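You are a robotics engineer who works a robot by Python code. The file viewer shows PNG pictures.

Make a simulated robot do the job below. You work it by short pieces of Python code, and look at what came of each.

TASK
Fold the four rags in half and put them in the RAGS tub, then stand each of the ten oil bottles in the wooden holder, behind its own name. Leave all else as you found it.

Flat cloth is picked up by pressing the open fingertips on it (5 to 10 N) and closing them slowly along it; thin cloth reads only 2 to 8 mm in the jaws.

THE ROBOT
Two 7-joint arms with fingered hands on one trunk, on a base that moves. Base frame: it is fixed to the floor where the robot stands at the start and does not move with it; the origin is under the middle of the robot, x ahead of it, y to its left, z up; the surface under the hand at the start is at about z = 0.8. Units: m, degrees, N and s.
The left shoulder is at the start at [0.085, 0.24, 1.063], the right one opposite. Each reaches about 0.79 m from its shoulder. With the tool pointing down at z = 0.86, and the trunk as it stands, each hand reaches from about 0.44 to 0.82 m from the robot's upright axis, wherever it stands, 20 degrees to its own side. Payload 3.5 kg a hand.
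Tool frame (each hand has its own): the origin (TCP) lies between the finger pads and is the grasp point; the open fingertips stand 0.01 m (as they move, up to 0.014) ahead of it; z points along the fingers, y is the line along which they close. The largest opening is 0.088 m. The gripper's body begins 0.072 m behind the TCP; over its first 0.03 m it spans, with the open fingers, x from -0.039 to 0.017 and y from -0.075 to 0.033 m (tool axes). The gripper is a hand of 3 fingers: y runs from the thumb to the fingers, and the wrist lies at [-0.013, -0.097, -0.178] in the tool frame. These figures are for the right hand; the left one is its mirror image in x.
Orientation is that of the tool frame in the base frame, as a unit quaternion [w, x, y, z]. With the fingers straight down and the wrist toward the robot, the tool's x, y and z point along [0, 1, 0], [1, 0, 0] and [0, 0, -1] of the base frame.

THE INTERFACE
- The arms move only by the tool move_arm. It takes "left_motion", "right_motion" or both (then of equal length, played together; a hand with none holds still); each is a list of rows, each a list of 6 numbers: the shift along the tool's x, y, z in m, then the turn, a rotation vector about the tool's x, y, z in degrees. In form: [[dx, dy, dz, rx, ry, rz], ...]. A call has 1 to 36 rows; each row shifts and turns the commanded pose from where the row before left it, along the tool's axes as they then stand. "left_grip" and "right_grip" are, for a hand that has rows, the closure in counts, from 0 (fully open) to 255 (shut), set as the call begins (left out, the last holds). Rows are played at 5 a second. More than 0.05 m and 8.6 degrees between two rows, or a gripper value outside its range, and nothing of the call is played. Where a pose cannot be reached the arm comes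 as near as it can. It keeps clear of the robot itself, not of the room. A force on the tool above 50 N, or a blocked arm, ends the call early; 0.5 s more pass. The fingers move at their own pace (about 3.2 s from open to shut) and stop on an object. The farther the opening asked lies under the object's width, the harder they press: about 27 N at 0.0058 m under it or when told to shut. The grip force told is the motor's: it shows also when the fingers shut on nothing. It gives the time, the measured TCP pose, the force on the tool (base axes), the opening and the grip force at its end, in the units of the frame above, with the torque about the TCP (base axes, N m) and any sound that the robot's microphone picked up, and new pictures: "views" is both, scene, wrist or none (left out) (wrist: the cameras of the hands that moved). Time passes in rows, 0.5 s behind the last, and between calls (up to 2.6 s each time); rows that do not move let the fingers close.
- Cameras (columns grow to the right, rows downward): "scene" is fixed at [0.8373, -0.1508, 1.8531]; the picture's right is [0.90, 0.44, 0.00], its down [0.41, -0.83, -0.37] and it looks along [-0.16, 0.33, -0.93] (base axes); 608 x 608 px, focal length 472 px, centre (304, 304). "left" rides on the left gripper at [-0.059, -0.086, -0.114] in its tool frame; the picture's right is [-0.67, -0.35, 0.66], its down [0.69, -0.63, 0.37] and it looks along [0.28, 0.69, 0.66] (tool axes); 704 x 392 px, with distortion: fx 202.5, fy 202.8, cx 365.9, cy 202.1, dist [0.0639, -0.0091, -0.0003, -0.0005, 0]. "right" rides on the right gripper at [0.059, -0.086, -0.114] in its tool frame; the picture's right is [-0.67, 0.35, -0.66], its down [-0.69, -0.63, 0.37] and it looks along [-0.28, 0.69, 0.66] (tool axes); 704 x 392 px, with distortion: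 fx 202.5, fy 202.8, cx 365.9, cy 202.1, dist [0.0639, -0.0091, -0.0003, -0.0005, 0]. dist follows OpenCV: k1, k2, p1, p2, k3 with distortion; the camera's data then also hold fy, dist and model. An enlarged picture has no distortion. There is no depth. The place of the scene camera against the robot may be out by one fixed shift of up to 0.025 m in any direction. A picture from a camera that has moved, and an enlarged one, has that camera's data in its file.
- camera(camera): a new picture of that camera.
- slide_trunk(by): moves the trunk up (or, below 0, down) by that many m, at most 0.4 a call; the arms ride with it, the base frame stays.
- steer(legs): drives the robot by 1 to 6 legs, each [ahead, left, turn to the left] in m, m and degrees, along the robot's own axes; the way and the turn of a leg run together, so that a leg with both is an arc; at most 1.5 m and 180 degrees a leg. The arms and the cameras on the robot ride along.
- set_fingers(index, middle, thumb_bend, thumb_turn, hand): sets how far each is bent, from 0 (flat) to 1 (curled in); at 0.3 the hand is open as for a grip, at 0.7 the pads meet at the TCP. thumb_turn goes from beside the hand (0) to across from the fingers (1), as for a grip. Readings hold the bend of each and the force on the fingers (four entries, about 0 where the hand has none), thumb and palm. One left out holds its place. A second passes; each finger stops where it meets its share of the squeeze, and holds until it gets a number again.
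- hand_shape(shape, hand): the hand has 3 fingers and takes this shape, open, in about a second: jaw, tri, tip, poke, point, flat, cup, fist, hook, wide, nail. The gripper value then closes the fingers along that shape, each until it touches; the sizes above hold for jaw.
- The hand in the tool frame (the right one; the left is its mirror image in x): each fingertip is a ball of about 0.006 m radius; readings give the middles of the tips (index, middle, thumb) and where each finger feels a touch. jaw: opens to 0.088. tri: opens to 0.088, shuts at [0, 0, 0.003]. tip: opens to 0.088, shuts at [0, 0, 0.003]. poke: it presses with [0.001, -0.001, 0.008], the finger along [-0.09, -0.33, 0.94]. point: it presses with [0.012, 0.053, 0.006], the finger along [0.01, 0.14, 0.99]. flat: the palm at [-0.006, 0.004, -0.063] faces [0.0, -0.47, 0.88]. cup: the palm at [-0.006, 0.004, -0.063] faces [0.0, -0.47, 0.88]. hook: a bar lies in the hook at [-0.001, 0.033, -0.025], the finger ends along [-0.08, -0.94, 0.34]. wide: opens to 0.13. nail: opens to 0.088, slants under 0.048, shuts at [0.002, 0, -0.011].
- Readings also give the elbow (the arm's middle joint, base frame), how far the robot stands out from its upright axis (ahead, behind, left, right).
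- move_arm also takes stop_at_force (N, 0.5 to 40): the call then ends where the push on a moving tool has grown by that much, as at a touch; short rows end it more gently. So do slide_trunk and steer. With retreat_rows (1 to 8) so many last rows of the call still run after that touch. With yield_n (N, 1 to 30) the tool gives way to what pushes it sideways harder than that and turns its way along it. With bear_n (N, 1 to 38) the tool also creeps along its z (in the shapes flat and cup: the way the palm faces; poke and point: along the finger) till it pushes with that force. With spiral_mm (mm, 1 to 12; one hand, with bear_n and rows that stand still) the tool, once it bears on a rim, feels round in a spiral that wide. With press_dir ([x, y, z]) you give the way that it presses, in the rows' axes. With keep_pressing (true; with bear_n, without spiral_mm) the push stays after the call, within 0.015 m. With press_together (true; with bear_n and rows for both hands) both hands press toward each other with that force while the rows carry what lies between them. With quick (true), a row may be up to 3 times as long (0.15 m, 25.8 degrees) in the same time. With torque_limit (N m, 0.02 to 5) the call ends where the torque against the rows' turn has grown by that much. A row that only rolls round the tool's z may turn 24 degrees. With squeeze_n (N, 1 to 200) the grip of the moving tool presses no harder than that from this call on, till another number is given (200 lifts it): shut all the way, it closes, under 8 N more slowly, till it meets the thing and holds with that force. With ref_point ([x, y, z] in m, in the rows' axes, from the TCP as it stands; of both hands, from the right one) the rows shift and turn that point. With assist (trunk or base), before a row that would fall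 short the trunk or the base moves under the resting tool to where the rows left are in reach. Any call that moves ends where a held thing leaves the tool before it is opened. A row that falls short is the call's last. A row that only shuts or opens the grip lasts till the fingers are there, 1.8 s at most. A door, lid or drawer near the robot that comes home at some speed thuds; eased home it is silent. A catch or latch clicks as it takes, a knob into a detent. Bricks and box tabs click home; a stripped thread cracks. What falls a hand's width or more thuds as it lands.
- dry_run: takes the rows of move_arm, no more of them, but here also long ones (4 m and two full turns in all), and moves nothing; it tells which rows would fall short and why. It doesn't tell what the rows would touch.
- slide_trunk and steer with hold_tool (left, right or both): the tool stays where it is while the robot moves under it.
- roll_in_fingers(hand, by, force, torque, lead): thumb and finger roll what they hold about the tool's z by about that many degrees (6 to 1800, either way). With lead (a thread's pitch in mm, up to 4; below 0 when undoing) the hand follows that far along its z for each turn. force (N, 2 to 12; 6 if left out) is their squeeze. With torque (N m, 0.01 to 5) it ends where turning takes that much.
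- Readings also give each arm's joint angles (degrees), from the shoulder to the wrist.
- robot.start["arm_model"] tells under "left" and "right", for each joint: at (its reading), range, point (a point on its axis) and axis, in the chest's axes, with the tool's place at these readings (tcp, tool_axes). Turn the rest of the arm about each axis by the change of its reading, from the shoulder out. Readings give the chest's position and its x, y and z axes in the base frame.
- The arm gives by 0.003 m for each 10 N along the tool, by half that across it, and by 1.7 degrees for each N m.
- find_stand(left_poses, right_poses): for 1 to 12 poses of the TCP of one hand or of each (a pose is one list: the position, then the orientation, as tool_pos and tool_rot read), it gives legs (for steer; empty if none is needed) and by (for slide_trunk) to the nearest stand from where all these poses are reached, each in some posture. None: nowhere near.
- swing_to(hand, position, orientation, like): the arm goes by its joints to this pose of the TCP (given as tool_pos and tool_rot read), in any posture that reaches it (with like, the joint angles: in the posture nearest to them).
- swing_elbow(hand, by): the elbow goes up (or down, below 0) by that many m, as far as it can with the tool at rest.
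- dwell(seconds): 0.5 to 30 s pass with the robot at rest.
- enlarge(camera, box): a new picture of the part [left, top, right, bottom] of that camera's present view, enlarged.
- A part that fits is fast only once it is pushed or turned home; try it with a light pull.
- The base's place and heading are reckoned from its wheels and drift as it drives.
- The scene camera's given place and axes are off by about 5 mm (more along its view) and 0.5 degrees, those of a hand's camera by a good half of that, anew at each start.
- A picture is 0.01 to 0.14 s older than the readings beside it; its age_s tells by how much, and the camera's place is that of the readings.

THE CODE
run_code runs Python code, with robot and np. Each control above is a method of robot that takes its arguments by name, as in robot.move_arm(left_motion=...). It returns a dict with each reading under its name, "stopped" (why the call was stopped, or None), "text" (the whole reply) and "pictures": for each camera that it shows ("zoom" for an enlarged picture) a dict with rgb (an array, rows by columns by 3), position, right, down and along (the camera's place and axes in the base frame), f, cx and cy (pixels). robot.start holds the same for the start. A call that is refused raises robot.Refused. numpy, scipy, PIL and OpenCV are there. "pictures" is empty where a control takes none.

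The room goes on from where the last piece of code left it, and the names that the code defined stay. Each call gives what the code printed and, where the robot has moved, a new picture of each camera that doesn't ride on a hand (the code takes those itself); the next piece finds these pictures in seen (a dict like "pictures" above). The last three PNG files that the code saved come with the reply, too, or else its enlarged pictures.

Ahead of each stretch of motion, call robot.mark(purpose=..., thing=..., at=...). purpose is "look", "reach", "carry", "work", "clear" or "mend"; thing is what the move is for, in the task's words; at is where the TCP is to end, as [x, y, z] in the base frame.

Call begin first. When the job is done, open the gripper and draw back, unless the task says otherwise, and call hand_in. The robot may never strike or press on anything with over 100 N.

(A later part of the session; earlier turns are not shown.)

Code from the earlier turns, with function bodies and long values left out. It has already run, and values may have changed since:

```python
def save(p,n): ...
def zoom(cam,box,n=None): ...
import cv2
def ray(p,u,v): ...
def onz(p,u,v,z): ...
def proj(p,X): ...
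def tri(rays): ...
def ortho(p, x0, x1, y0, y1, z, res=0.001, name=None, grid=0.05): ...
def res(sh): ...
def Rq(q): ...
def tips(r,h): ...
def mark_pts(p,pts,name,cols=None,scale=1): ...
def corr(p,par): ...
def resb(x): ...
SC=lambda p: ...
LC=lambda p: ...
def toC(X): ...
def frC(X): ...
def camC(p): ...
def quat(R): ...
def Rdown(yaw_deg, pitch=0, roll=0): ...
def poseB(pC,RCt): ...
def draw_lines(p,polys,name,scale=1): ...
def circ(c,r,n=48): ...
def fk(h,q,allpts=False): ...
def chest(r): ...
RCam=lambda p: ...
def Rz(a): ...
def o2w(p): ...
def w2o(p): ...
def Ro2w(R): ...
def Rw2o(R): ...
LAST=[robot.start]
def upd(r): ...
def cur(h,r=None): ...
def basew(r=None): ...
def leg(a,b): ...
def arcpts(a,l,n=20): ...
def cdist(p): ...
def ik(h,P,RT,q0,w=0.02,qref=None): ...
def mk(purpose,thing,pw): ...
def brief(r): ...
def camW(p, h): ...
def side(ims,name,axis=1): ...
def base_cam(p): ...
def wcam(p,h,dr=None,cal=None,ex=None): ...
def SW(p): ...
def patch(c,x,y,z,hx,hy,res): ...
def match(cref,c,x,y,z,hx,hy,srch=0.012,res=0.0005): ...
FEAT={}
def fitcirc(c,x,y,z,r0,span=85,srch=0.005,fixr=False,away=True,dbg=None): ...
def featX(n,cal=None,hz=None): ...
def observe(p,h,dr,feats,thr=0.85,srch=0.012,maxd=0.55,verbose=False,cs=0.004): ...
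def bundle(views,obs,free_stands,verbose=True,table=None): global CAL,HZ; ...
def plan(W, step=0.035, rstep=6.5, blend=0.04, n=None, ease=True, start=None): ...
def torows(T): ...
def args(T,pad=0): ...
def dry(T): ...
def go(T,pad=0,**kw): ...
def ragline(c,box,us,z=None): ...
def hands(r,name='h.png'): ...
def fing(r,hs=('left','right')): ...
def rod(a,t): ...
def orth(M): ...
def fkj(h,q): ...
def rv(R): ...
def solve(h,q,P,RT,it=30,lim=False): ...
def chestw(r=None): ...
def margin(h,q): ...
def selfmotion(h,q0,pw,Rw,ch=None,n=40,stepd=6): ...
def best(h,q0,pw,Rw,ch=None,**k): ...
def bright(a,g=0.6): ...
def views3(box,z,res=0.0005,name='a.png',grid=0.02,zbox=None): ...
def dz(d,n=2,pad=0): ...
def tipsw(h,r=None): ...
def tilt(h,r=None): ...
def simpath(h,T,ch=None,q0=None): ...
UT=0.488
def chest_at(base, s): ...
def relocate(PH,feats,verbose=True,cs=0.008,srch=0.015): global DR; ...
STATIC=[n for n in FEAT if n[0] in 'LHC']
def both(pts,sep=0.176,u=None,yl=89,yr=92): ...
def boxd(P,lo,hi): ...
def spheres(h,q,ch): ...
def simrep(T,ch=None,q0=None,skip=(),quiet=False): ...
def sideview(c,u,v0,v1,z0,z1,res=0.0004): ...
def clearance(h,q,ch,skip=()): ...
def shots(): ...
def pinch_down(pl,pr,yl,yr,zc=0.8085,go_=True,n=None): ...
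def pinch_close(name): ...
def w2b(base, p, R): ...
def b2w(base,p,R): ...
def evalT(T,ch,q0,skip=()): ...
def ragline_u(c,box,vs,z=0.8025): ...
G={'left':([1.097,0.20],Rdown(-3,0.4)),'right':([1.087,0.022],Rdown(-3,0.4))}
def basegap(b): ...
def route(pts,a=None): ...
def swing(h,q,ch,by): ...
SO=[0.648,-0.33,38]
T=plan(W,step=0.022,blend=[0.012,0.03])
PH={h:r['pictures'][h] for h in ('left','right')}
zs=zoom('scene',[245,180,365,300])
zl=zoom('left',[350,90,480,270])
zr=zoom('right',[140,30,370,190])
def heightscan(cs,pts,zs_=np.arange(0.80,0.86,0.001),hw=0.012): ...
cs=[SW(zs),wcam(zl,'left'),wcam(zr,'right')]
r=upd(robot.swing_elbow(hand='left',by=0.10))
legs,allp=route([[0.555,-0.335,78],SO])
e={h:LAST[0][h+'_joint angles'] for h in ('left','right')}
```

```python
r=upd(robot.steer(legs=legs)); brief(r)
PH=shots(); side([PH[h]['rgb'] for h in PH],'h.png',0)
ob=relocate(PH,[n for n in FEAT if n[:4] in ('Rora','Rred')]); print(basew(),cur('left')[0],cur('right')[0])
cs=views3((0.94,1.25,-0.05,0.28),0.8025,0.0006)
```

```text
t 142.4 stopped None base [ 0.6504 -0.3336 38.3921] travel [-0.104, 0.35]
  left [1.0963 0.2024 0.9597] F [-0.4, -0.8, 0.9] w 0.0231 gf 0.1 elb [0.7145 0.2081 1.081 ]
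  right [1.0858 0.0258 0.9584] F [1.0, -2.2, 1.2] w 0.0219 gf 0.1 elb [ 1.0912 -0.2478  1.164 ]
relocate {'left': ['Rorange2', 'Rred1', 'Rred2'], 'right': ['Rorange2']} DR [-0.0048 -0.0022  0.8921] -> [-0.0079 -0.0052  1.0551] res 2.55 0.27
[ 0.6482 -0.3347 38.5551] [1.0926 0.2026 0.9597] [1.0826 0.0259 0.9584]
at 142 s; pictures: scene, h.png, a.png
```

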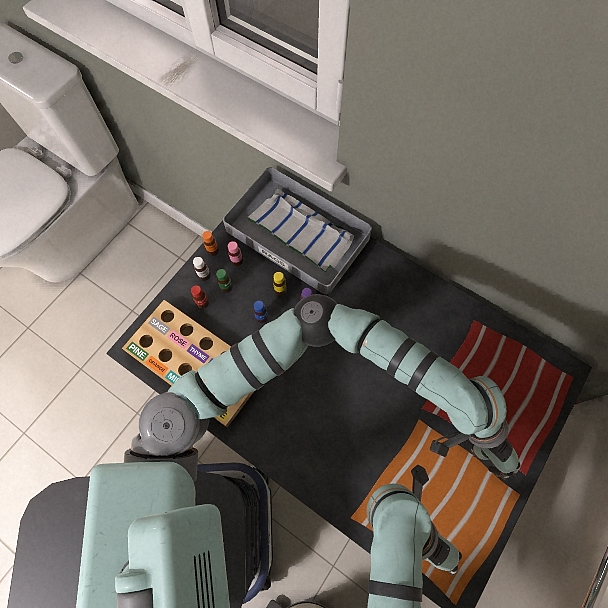

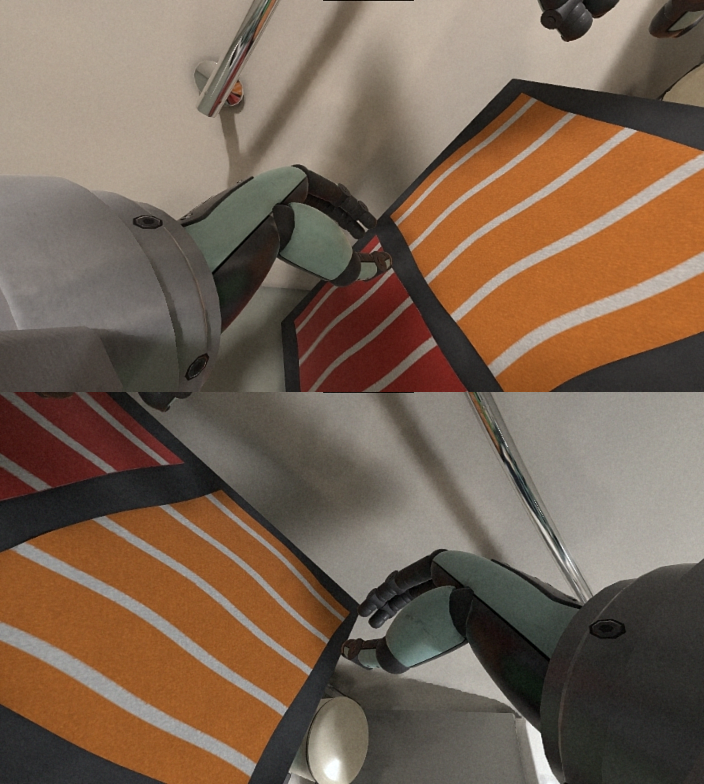

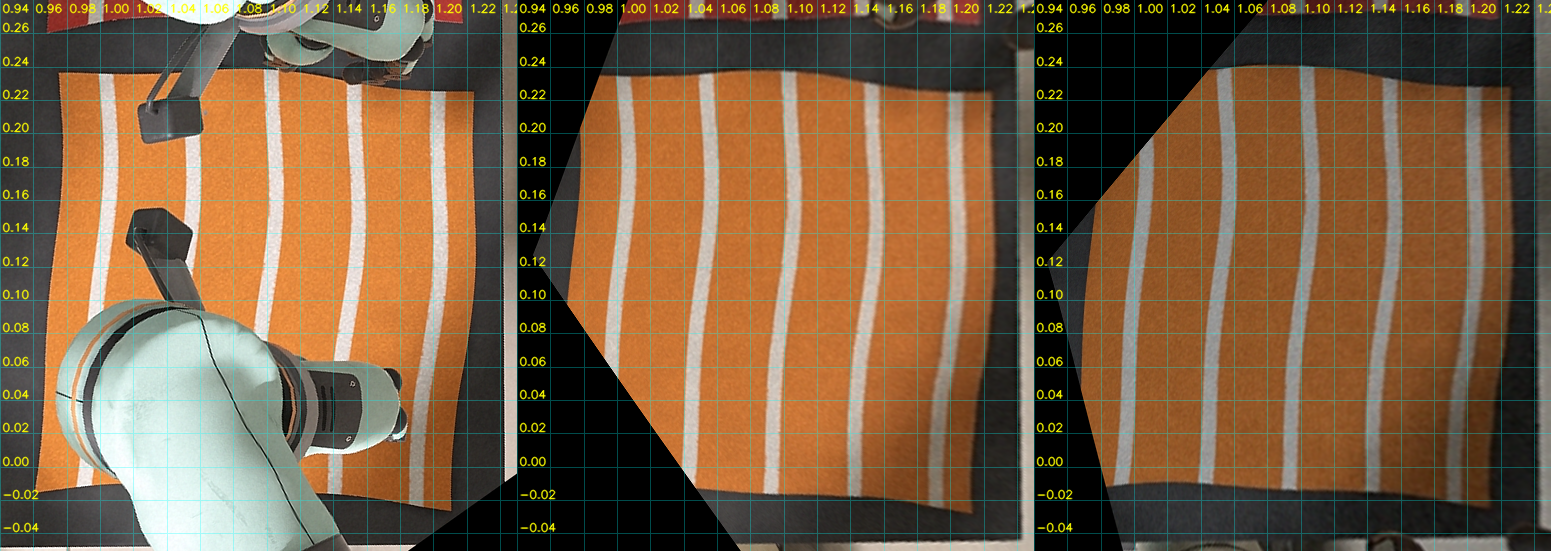

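```python
def pinch_down(pl,pr,yl,yr,zc=0.808,pit=0.7,n=None):
    RL=Rdown(yl,pit); RR=Rdown(yr,pit)
    T=plan({'left':[([pl[0],pl[1],0.85],RL),([pl[0],pl[1],0.818],RL)],'right':[([pr[0],pr[1],0.85],RR),([pr[0],pr[1],0.818],RR)]},step=0.025,blend=0.02,n=n)
    for h,p,R in (('left',pl,RL),('right',pr,RR)):
        T[h]+= [(np.array([p[0],p[1],z]),R) for z in (0.8135,0.8105,zc,zc)]
    return T
T=pinch_down((1.095,0.201),(1.083,0.022),-4,-4)
simrep(T)
r=go(T,left_grip=92,right_grip=92,squeeze_n=200); fing(r)
for h in ('left','right'): print(h,tipsw(h),tilt(h),r[h+'_moment'])
```

```text
left q [ 94.  57. -72.  80. 104. -56.  16.] margin 44.9 j5 err 0.0 elb [0.7107 0.2153 1.0072] [('table', 0.048, 'knuckle'), ('sage', 0.08, 'upper'), ('mint', 0.092, 'fore')]
right q [ 118.   26.  -94.   89. -148.  118.  -89.] margin 16.5 j5 err 0.0 elb [ 1.1117 -0.2263  1.0698] [('table', 0.048, 'knuckle'), ('rail', 0.092, 'fore'), ('cabinet', 0.156, 'upper')]
t 144.9 stopped None base [ 0.6481 -0.3346 38.5551] travel [-0.104, 0.35]
  left [1.0939 0.2011 0.8103] F [2.3, 0.3, 5.8] w 0.0546 gf 0.0 elb [0.7083 0.2149 1.009 ]
  right [1.0823 0.0221 0.8105] F [1.4, -0.4, 4.0] w 0.0564 gf 0.1 elb [ 1.1084 -0.227   1.077 ]
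  left ff [0.0, 0.0, 0.0, 0.1, 0.1, 0.0] tips [[-0.0056, 0.034, 0.0028], [0.0094, 0.0336, 0.0024], [0.0008, -0.0344, 0.0024]]
  right ff [0.0, 0.1, 0.0, 0.0, 0.0, 0.0] tips [[0.005, 0.0343, 0.0041], [-0.0093, 0.0343, 0.0024], [-0.0007, -0.035, 0.0021]]
left [[1.1275 0.1933 0.8078]
 [1.128  0.2083 0.8083]
 [1.0596 0.2041 0.8075]] [-3.7149  0.6236  0.2396] [0.14, 0.28, 0.11]
right [[1.117  0.0247 0.8069]
 [1.116  0.0104 0.8085]
 [1.0474 0.0238 0.8079]] [-3.9665  0.7842  0.2612] [0.11, 0.01, 0.21]
at 145 s; pictures: scene
```

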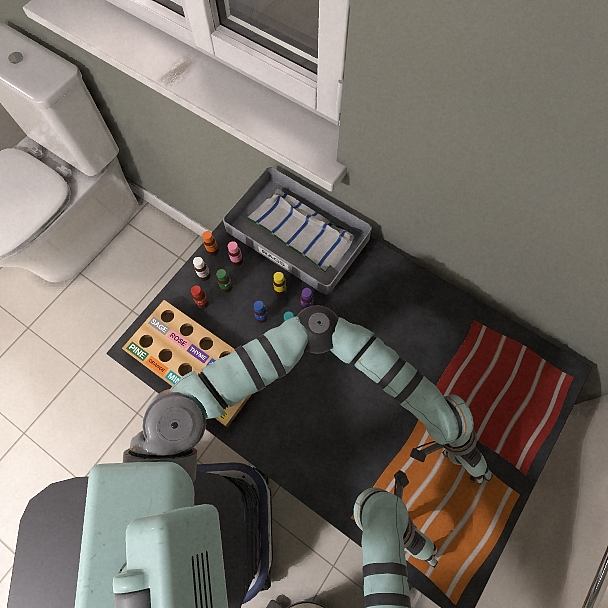

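```python
def pinch_close(name,d=0.001):
    mk('work',name,cur('right')[0])
    rows=[[0,0,d,0,0,0]]+[[0.]*6]*4
    r=upd(robot.move_arm(left_motion=rows,right_motion=rows,left_grip=180,right_grip=180,bear_n=10,views='wrist')); brief(r); fing(r); hands(r)
    zl=zoom('left',[335,210,425,280]); zr=zoom('right',[320,205,410,275]); side([bright(zl['rgb'],0.8),bright(zr['rgb'],0.8)],'b.png',0)
    return r
r=pinch_close('orange rag',0.0013)
cs=views3((0.94,1.25,-0.05,0.28),0.8025,0.0006)
```

```text
t 146.4 stopped None base [ 0.6482 -0.3347 38.5551] travel [-0.104, 0.35]
  left [1.0951 0.2005 0.8089] F [1.3, -1.3, 7.2] w 0.015 gf 5.2 elb [0.7083 0.2149 1.007 ]
  right [1.0835 0.022  0.8085] F [4.6, -3.3, 8.7] w 0.0153 gf 5.8 elb [ 1.1084 -0.227   1.076 ]
  left ff [0.0, 0.0, 0.1, 0.0, 0.0, 0.0] tips [[-0.0036, 0.0083, 0.0009], [0.0092, 0.0088, 0.0024], [-0.0005, -0.0052, -0.0014]]
  right ff [0.0, 0.1, 0.1, 0.1, 0.0, 0.1] tips [[0.0047, 0.0084, 0.001], [-0.0087, 0.0122, 0.0007], [0.0017, -0.0005, -0.0027]]
at 147 s; pictures: scene, h.png, b.png, a.png
```

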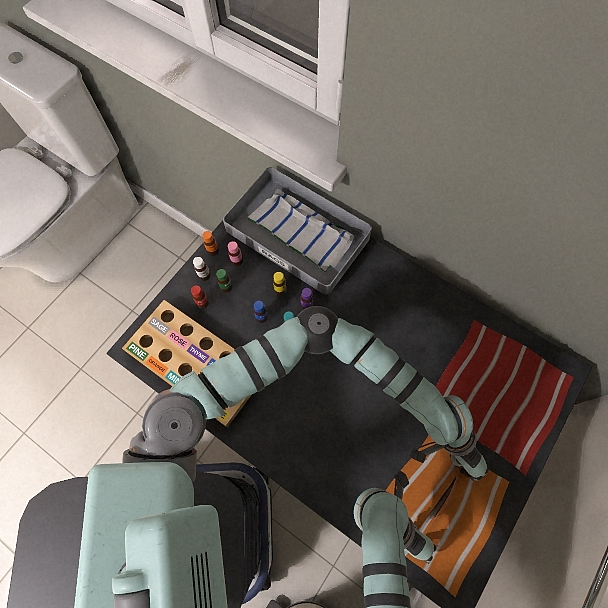

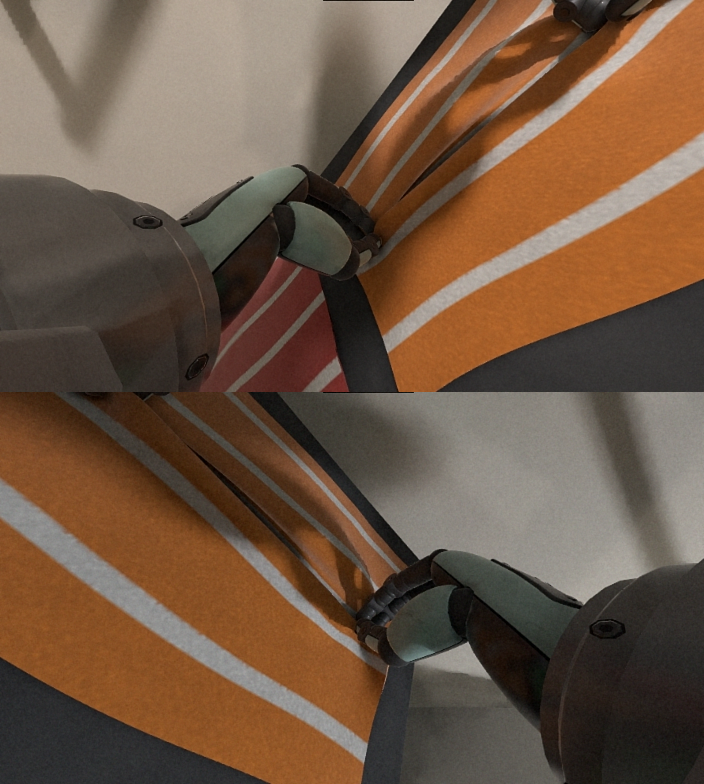

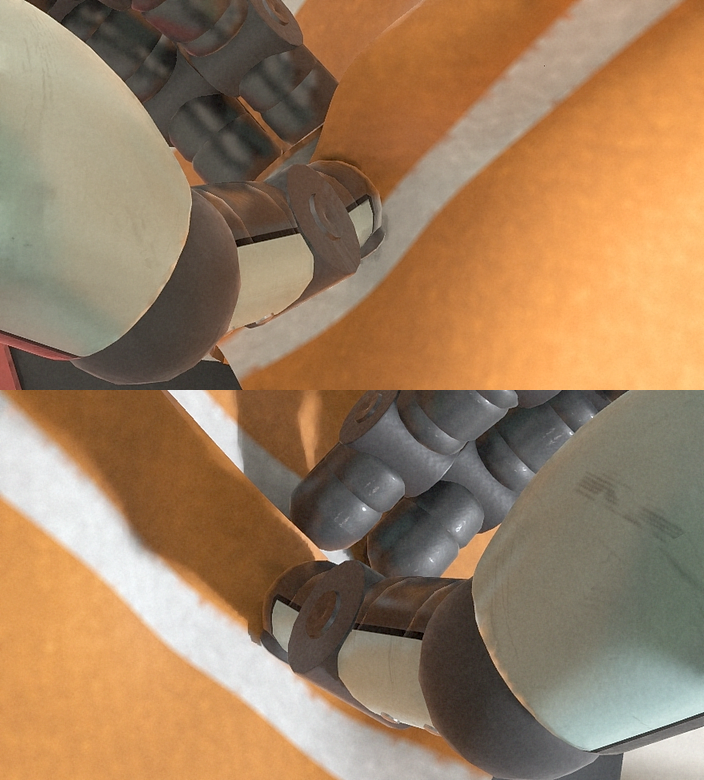

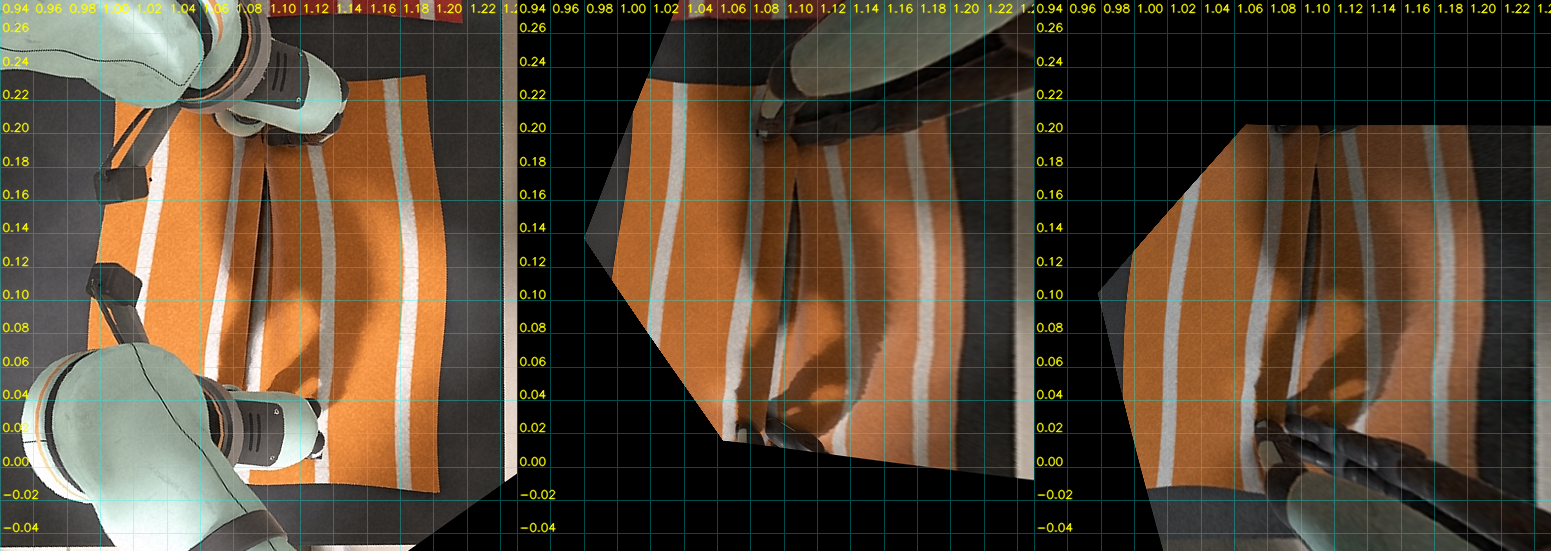

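```python
zl2=zoom('left',[530,0,680,84]); zr2=zoom('right',[60,0,210,84])
side([bright(zl2['rgb'],0.7),bright(zr2['rgb'],0.7)],'b.png',0)
zr=zoom('right',[340,215,390,255]); zl=zoom('left',[355,220,405,260]); side([bright(zl['rgb'],0.7),bright(zr['rgb'],0.7)],'a.png',0)
```

```text
at 147 s; pictures: b.png, a.png
```

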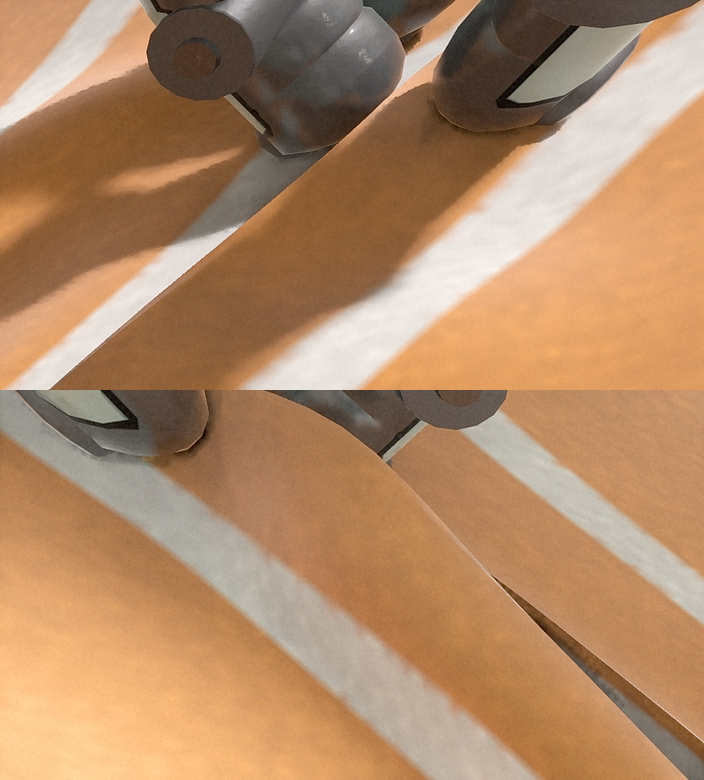

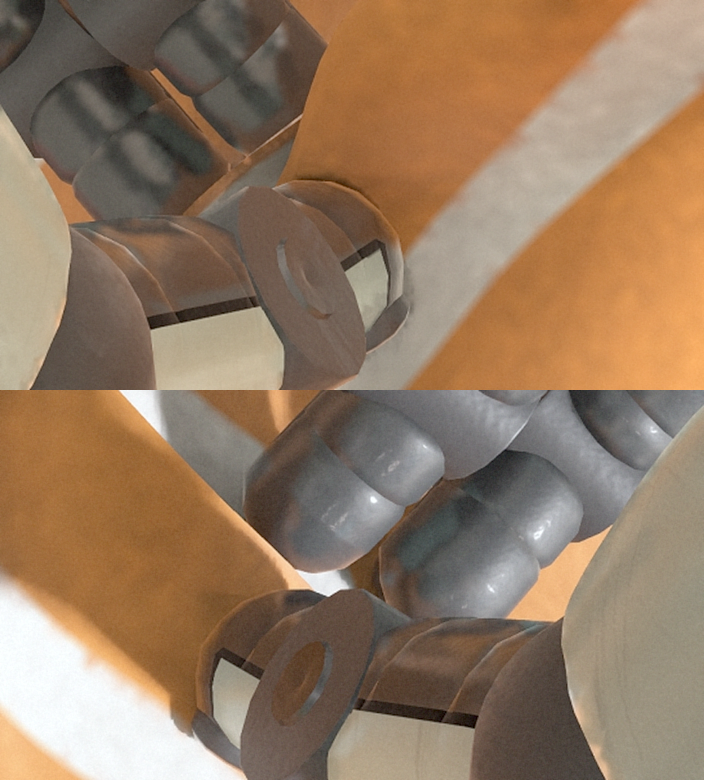

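```python
mk('mend','orange rag',cur('right')[0])
rows=[[0,0,-0.0015,0.4,0,0],[0,0,-0.0005,0,0,0]]+[[0.]*6]*2
r=upd(robot.move_arm(right_motion=rows,right_grip=160,bear_n=5,views='wrist')); brief(r); fing(r); print(tipsw('right'),tilt('right'))
zl2=zoom('left',[500,0,704,114]); zr=zoom('right',[290,180,430,300])
side([bright(zl2['rgb'],0.7),bright(zr['rgb'],0.7)],'b.png',0)
cs=views3((0.98,1.22,-0.03,0.25),0.8025,0.0005)
```

```text
t 148.3 stopped None base [ 0.6481 -0.3346 38.5551] travel [-0.104, 0.35]
  left [1.0953 0.2003 0.8103] F [2.5, 0.1, 11.0] w 0.009 gf 0.5 elb [0.7083 0.2149 1.008 ]
  right [1.0833 0.0219 0.8104] F [4.0, -2.4, 8.4] w 0.0372 gf 8.2 elb [ 1.1084 -0.227   1.077 ]
  left ff [0.0, 0.0, 0.0, 0.0, 0.1, 0.1] tips [[-0.0052, 0.0082, 0.0029], [0.0092, 0.0096, 0.0029], [-0.0007, -0.0095, 0.0017]]
  right ff [0.0, 0.0, 0.0, 0.0, 0.0, 0.0] tips [[0.0049, 0.0272, 0.0031], [-0.0091, 0.0237, 0.0026], [-0.0007, -0.0238, 0.0022]]
[[1.1108 0.0249 0.8075]
 [1.1063 0.0112 0.808 ]
 [1.0595 0.0229 0.808 ]] [-4.0354  0.4821  0.0604]
at 148 s; pictures: scene, b.png, a.png
```

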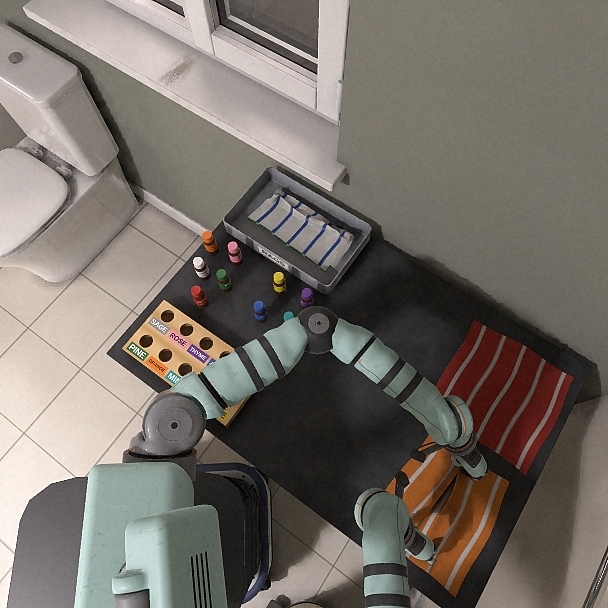

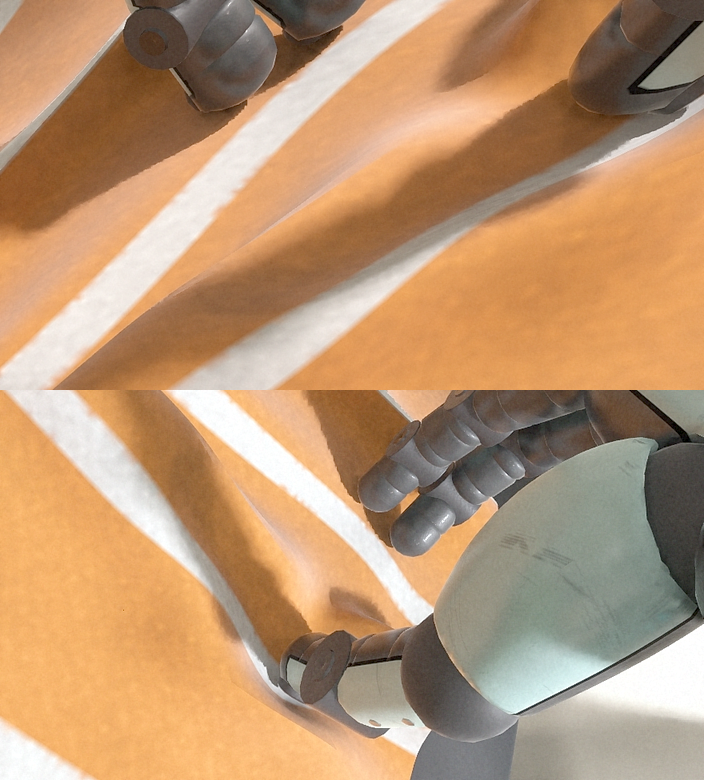

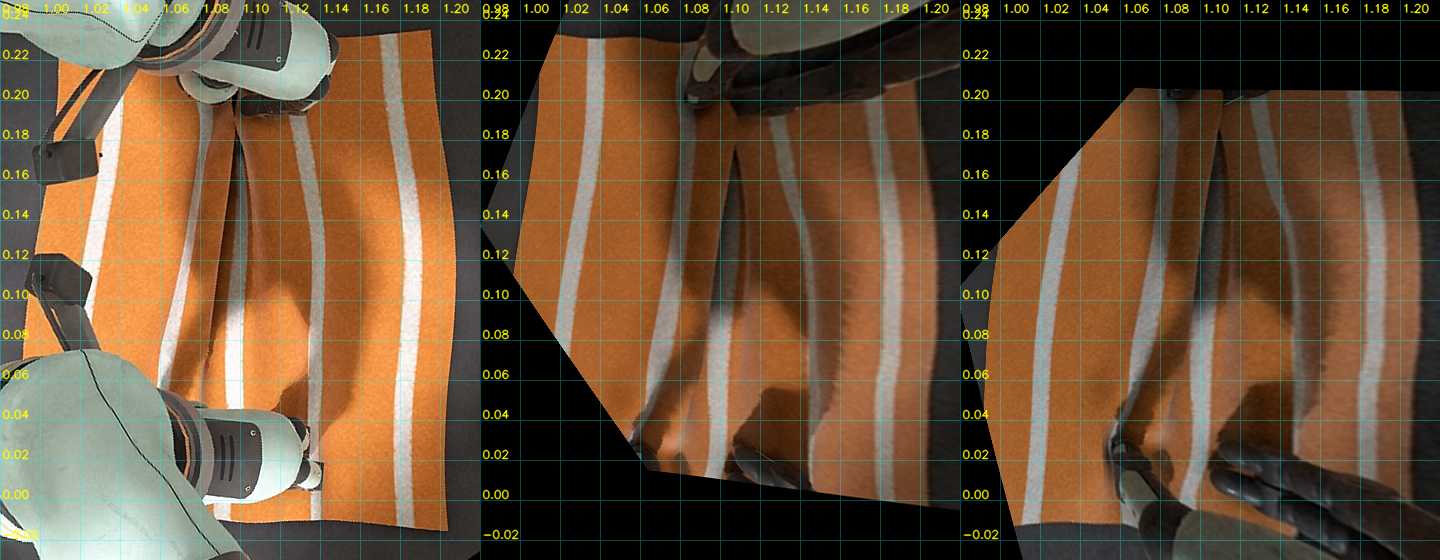

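```python
RR=Rdown(-4,0.15); p=np.array([1.093,0.022])
T={'right':[cur('right')]+[(np.array([p[0]-a,p[1],z]),RR) for a,z in ((0.0095,0.818),(0.005,0.821),(0,0.819),(0,0.8135),(0,0.8105),(0,0.808),(0,0.808))]}
r=go(T,right_grip=108); fing(r,['right']); print(tipsw('right'),tilt('right'),r['right_moment'])
zl2=zoom('left',[500,0,704,114]); zr=zoom('right',[290,180,430,300])
side([bright(zl2['rgb'],0.7),bright(zr['rgb'],0.7)],'b.png',0)
cs=views3((0.98,1.22,-0.03,0.25),0.8025,0.0005)
```

```text
t 149.9 stopped None base [ 0.6481 -0.3346 38.5551] travel [-0.105, 0.35]
  left [1.095  0.2003 0.8102] F [3.9, 0.3, 9.7] w 0.0093 gf 0.4 elb [0.7093 0.215  1.007 ]
  right [1.0924 0.0216 0.8103] F [0.6, -2.7, 13.4] w 0.0492 gf 0.0 elb [ 1.1089 -0.2299  1.083 ]
  right ff [0.1, 0.1, 0.0, 0.0, 0.0, 0.1] tips [[0.0055, 0.0309, 0.0037], [-0.0085, 0.0311, 0.0031], [0.0004, -0.0321, 0.0031]]
[[1.1236 0.025  0.8067]
 [1.1228 0.011  0.8073]
 [1.0604 0.0243 0.8071]] [-4.0353  0.231   0.1106] [0.06, 0.02, 0.08]
at 150 s; pictures: scene, b.png, a.png
```

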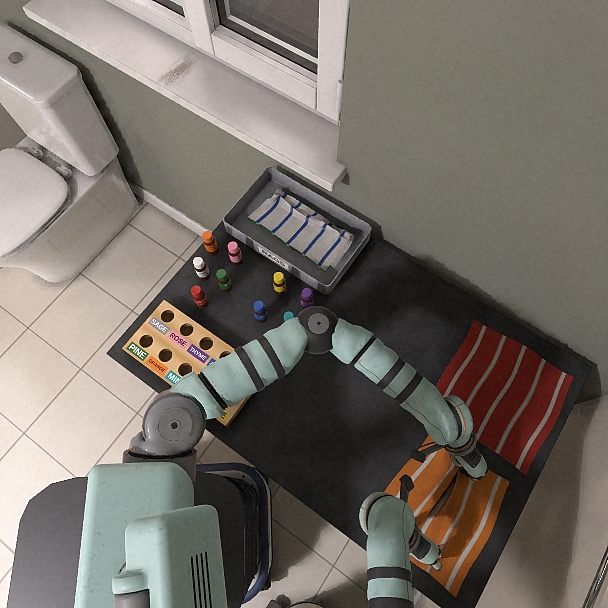

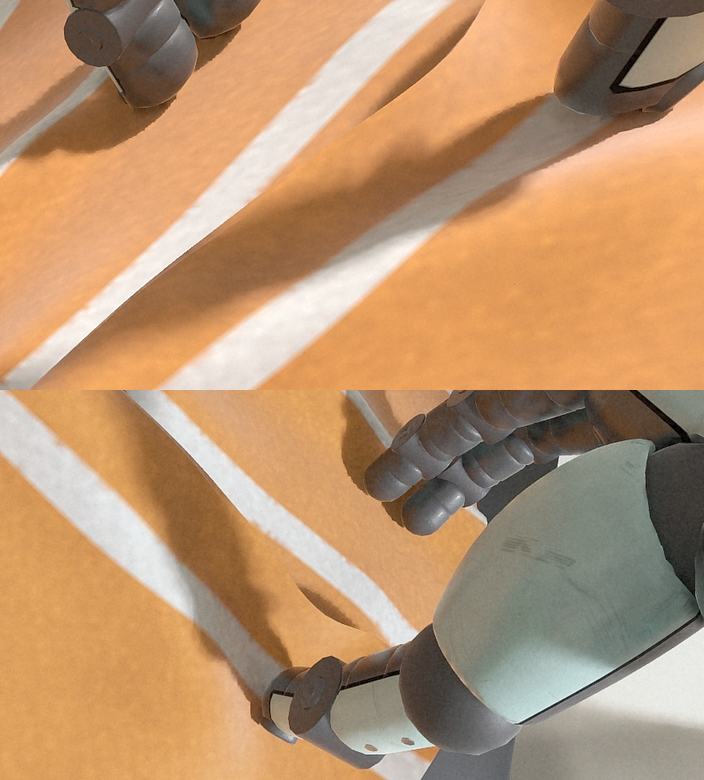

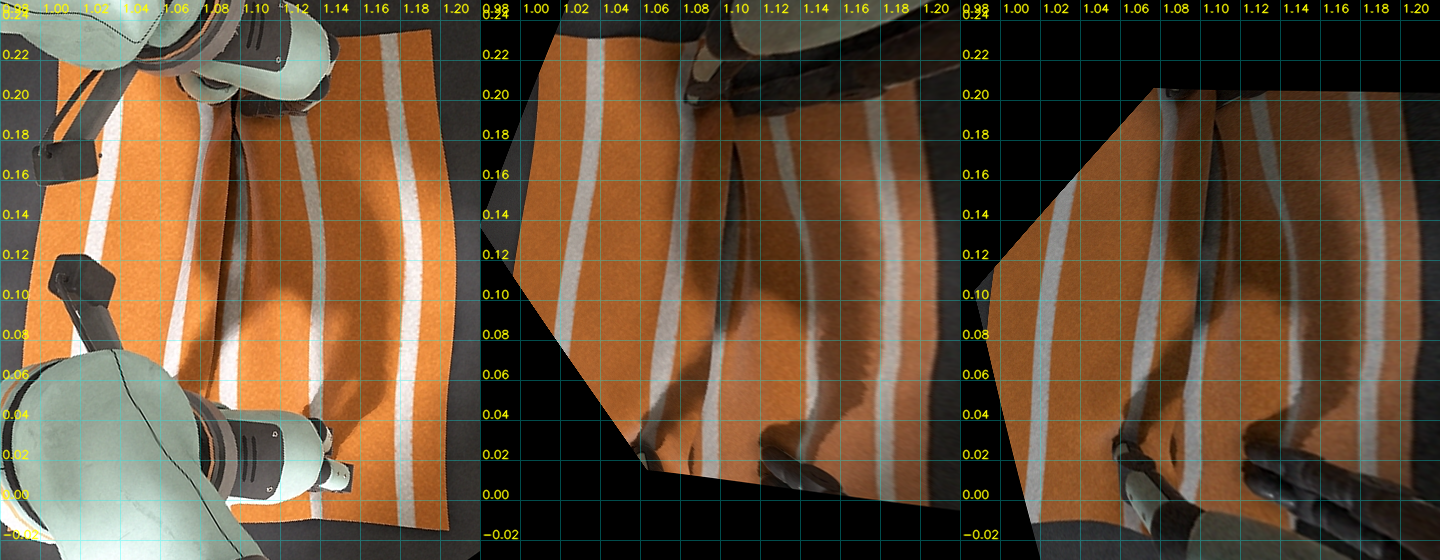

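```python
mk('work','orange rag',cur('right')[0])
rows=[[0,0,0.0005,0,0,0]]+[[0.]*6]*4
r=upd(robot.move_arm(right_motion=rows,right_grip=180,bear_n=11,views='wrist')); brief(r); fing(r); print(tipsw('right'),tilt('right'))
zl2=zoom('left',[530,0,680,84]); zr=zoom('right',[320,205,410,275])
side([bright(zl2['rgb'],0.7),bright(zr['rgb'],0.7)],'b.png',0)
cs=views3((0.98,1.22,-0.03,0.25),0.8025,0.0005)
```

```text
t 151.8 stopped None base [ 0.6481 -0.3346 38.5551] travel [-0.105, 0.35]
  left [1.0952 0.2002 0.8102] F [3.6, 0.2, 10.2] w 0.0093 gf 0.3 elb [0.7083 0.2149 1.007 ]
  right [1.0932 0.0219 0.8089] F [2.4, -0.9, 13.0] w 0.0159 gf 1.1 elb [ 1.1097 -0.2288  1.083 ]
  left ff [0.0, 0.0, 0.0, 0.0, 0.0, 0.0] tips [[-0.0052, 0.0082, 0.0029], [0.0092, 0.0096, 0.0029], [0.0005, -0.0084, 0.0019]]
  right ff [0.1, 0.1, 0.0, 0.0, 0.0, 0.0] tips [[0.0052, 0.0089, 0.0014], [-0.0081, 0.0128, 0.0013], [0.0008, -0.0081, 0.0003]]
[[1.1024 0.0264 0.8075]
 [1.1054 0.0129 0.8076]
 [1.0851 0.0233 0.8086]] [-4.0353  0.231   0.1106]
at 152 s; pictures: scene, b.png, a.png
```

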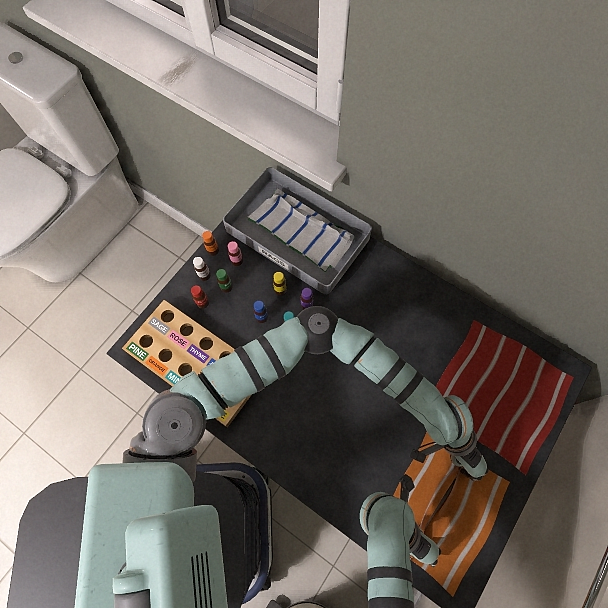

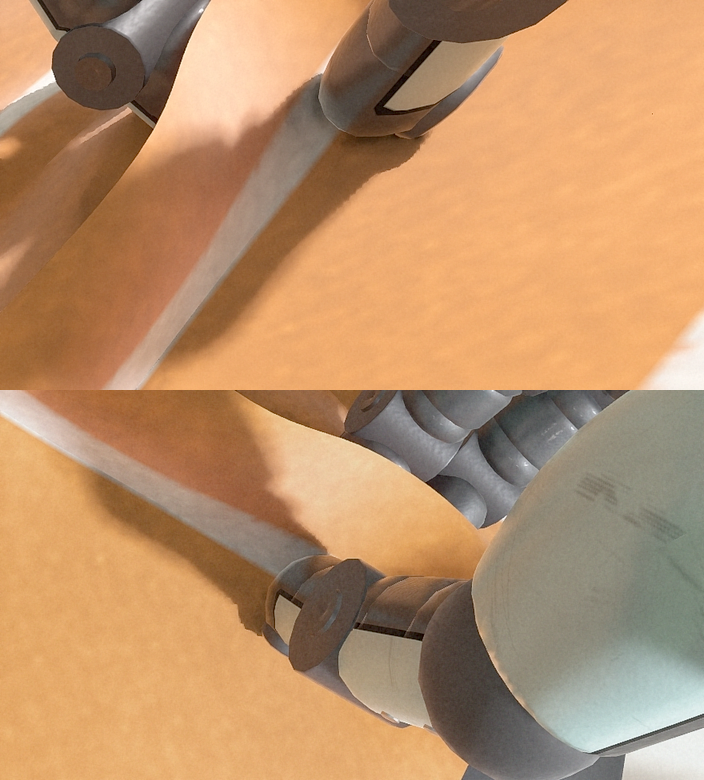

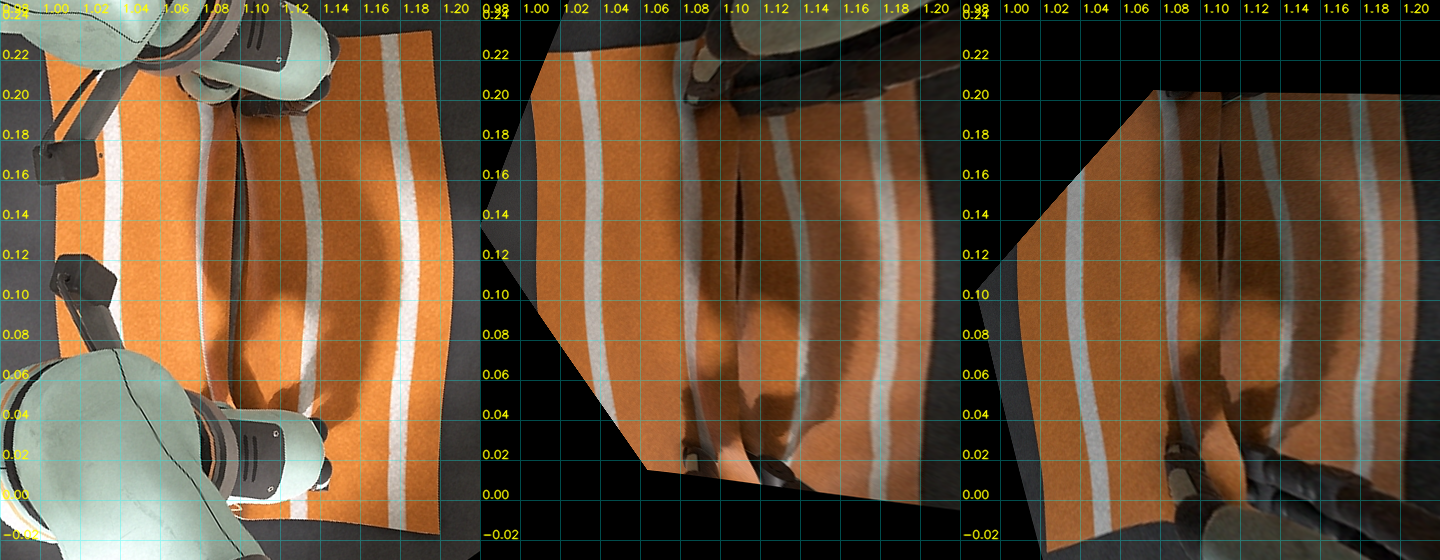

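```python
mk('carry','orange rag',[UT+0.088,0.51,0.835])
rows=[[0,0,-d,0,0,0] for d in (0.0005,0.001,0.001,0.001,0.0015,0.003,0.006,0.009,0.011,0.010)]
r=upd(robot.move_arm(left_motion=rows,right_motion=rows,left_grip=255,right_grip=255,squeeze_n=14,views='wrist')); brief(r); fing(r); hands(r)
```

```text
t 155.1 stopped None base [ 0.6481 -0.3346 38.5551] travel [-0.105, 0.35]
  left [1.094  0.2018 0.8489] F [0.5, -0.9, 0.0] w 0.0051 gf 13.6 elb [0.7062 0.2155 1.026 ]
  right [1.0924 0.0221 0.8486] F [0.4, 0.7, 1.2] w 0.0087 gf 13.9 elb [ 1.1071 -0.2364  1.111 ]
  left ff [0.0, 0.0, 0.1, 0.0, 0.0, 0.0] tips [[-0.0055, 0.0066, 0.0027], [0.0086, 0.006, 0.0032], [-0.0002, -0.0052, 0.0007]]
  right ff [0.0, 0.1, 0.0, 0.0, 0.0, 0.0] tips [[0.0035, 0.0077, 0.0016], [-0.0088, 0.009, 0.0023], [0.001, -0.0033, -0.0001]]
at 155 s; pictures: scene, h.png
```

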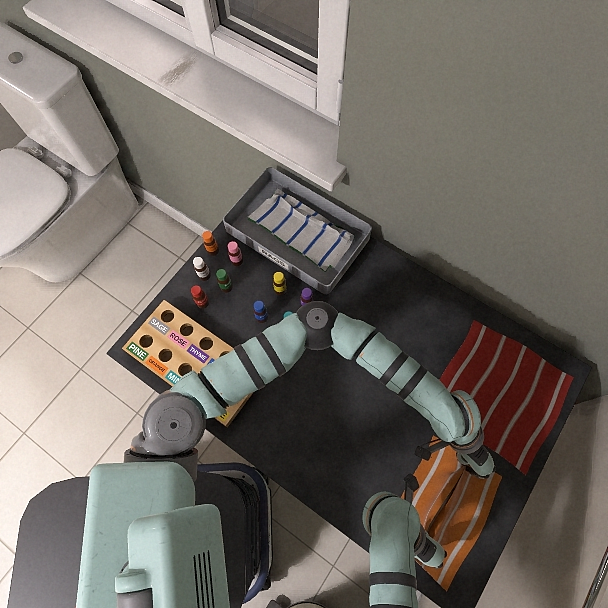

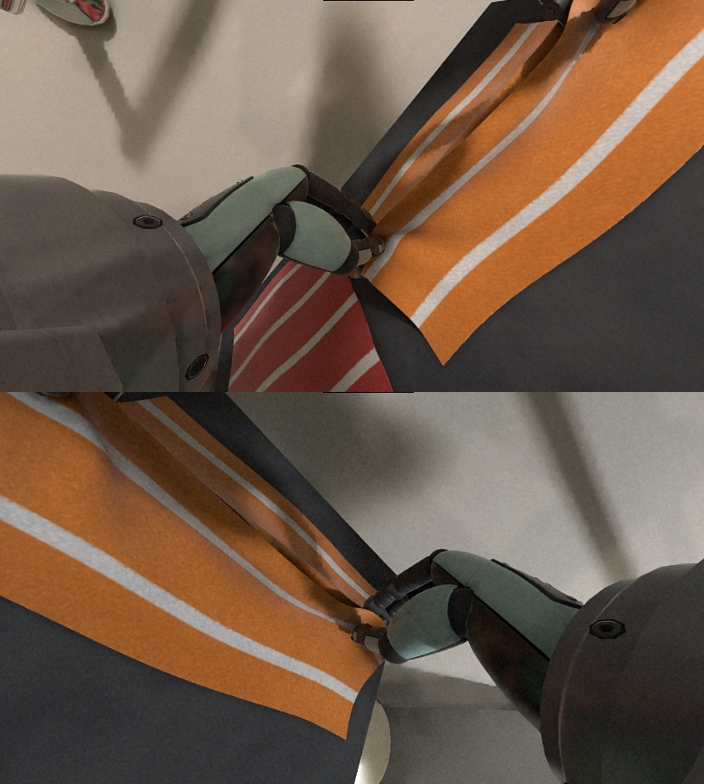

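```python
ST=[0.49,-0.299,90]
def b2here(base,p,R): return w2b(base,p,R)
sep=0.176
W={'left':[([1.085,0.2,0.97],Rdown(-1))],'right':[([1.083,0.024,0.97],Rdown(-1))]}
Wt=both([(0.25,1.03,0)],sep=sep,yl=89,yr=91)
for f in (0.33,0.66,1.0):
    c0=np.array([1.084,0.112,0.97]); pl,Rl=b2here(ST,*Wt['left'][0]); pr,Rr_=b2here(ST,*Wt['right'][0]); c1=(pl+pr)/2
    c=c0+(c1-c0)*f; c[2]=min(1.03,0.97+0.06*f*1.6); yaw=-1+(basew()[2]+1)*f; d=np.array([-np.sin(np.radians(yaw)),np.cos(np.radians(yaw)),0])*sep/2
    W['left'].append((c+d,Rdown(yaw-f))); W['right'].append((c-d,Rdown(yaw+f)))
T=plan(W,step=0.022,rstep=4.5,blend=0.03); e=simrep(T); print(len(T['left']),[np.linalg.norm(a[0]-b[0]).round(4) for a,b in zip(T['left'],T['right'])])
legs,allp=route([[0.555,-0.335,78],ST])
print(min([(round(float(d),3),n,h) for b in allp for h in e for n,(d,_) in clearance(h,e[h],chest_at(b,-0.05)).items()]))
T2=plan(both([(0.385,1.02,0),(0.39,0.92,0),(0.435,0.903,3),(0.495,0.84,7),(0.512,0.831,7)],sep=sep,yl=89,yr=91),step=0.02,start={h:(np.array(Wt[h][0][0]),Wt[h][0][1]) for h in Wt})
simrep(T2,chest_at(ST,-0.05),e); dry(T)
```

```text
left q [137.  63. -86. 109. 116. -96. 104.] margin 33.0 j1 err 0.0 elb [0.6882 0.1716 1.1886] [('table', 0.089, 'knuckle'), ('sage', 0.095, 'upper'), ('mint', 0.107, 'fore')]
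right q [ 135.   63.  -84.  109. -123.   98. -135.] margin 26.0 j5 err 0.0 elb [ 1.1507 -0.4042  1.1836] [('rail', 0.084, 'fore'), ('table', 0.089, 'knuckle'), ('rwall', 0.133, 'fore')]
18 [np.float64(0.1798), np.float64(0.1795), np.float64(0.179), np.float64(0.1783), np.float64(0.1776), np.float64(0.177), np.float64(0.1762), np.float64(0.1754), np.float64(0.1749), np.float64(0.175), np.float64(0.175), np.float64(0.1749), np.float64(0.1749), np.float64(0.1749), np.float64(0.1748), np.float64(0.175), np.float64(0.1756), np.float64(0.176)]
legs [[-0.05, 0.081, 39.445], [0.029, 0.069, 12.0]] min gap table 0.023 floor things 0.042
(0.086, 'rail', 'right')
left q [107.  26. -83.  34.  86. -56.  55.] margin 31.6 j4 err 0.0 elb [0.2684 0.1329 1.0175] [('sill', 0.019, 'knuckle'), ('rimB', 0.033, 'knuckle'), ('wall', 0.052, 'knuckle')]
right q [ 107.   25.  -83.   32. -124.   56. -155.] margin 17.1 j7 err 0.0 elb [0.7074 0.1327 1.0161] [('sill', 0.031, 'knuckle'), ('rimB', 0.033, 'knuckle'), ('wall', 0.052, 'knuckle')]
DRY 17 every row is in reach
left fingertips at the last pose, as now bent (base frame): [[1.035, -0.102, 1.028], [1.028, -0.09, 1.028], [1.022, -0.103, 1.03]]
right fingertips at the last pose, as now bent (base frame): [[1.116, -0.25, 1.027], [1.123, -0.261, 1.027], [1.107, -0.258, 1.029]]
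at 155 s; pictures: scene
```

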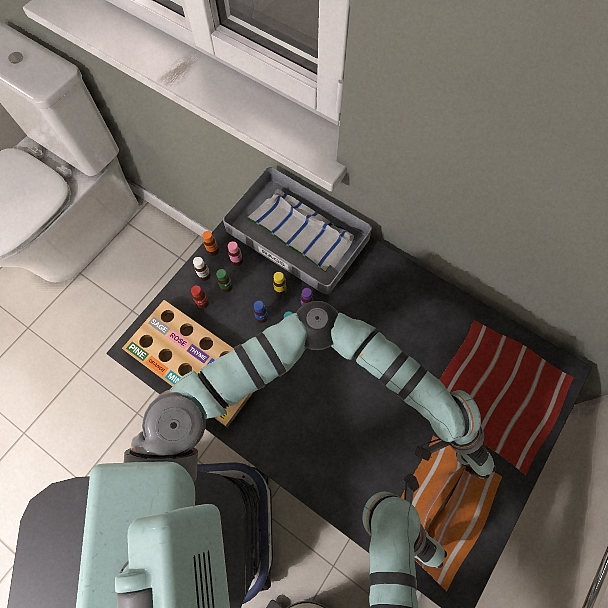

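```python
r=go(T,views='wrist'); fing(r); hands(r)
```

```text
t 159.0 stopped None base [ 0.6481 -0.3346 38.5551] travel [-0.105, 0.35]
  left [1.0208 0.0784 1.0306] F [0.5, 0.1, 2.0] w 0.0051 gf 14.2 elb [0.6848 0.171  1.189 ]
  right [ 1.1313 -0.0605  1.029 ] F [0.2, -0.6, 0.0] w 0.0087 gf 13.7 elb [ 1.1492 -0.4076  1.184 ]
  left ff [0.0, 0.1, 0.1, 0.1, 0.1, 0.1] tips [[-0.0055, 0.0066, 0.0027], [0.0086, 0.006, 0.0032], [-0.0002, -0.0052, 0.0007]]
  right ff [0.0, 0.1, 0.1, 0.1, 0.1, 0.0] tips [[0.0035, 0.0077, 0.0016], [-0.0088, 0.009, 0.0023], [0.0008, -0.0041, 0.0006]]
at 159 s; pictures: scene, h.png
```

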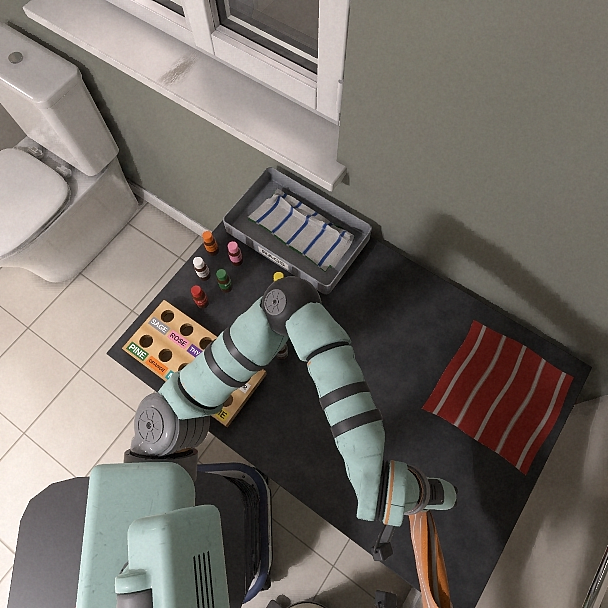

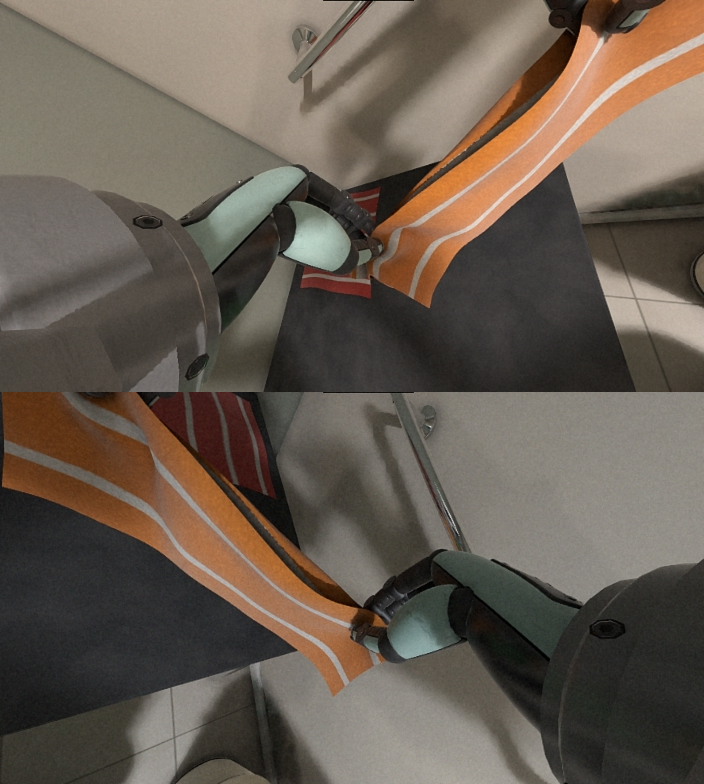

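```python
legs,allp=route([[0.555,-0.335,78],ST])
r=upd(robot.steer(legs=legs)); brief(r)
PH=shots(); side([PH[h]['rgb'] for h in PH],'h.png',0)
ob=relocate(PH,STATIC); print(basew(),cur('left')[0],cur('right')[0],tilt('left'),tilt('right'))
zs=zoom('scene',[150,180,370,400],'a.png')
```

```text
legs [[-0.05, 0.081, 39.445], [0.029, 0.069, 12.0]] min gap table 0.023 floor things 0.042
t 163.2 stopped None base [ 0.4888 -0.2958 89.5551] travel [-0.104, 0.351]
  left [0.4041 0.253  1.0307] F [0.2, 1.2, 0.3] w 0.0051 gf 14.3 elb [0.1202 0.0506 1.189 ]
  right [0.5816 0.2514 1.0294] F [2.3, -1.6, -0.1] w 0.0087 gf 14.2 elb [0.8616 0.0475 1.184 ]
relocate {'left': ['Ccedar', 'Cpine', 'Cclove', 'Cjuniper', 'Cmint'], 'right': ['Ccedar', 'Cpine', 'Cjuniper', 'Cmint', 'Csage']} DR [-0.0079 -0.0052  1.0551] -> [-0.0068 -0.0024  1.0493] res 1.6 0.64
[ 0.4898 -0.2931 89.5493] [0.4052 0.2557 1.0307] [0.5828 0.2541 1.0294] [88.2014  0.012  -0.1139] [90.2649  0.2184  0.1341]
at 164 s; pictures: scene, h.png, a.png
```

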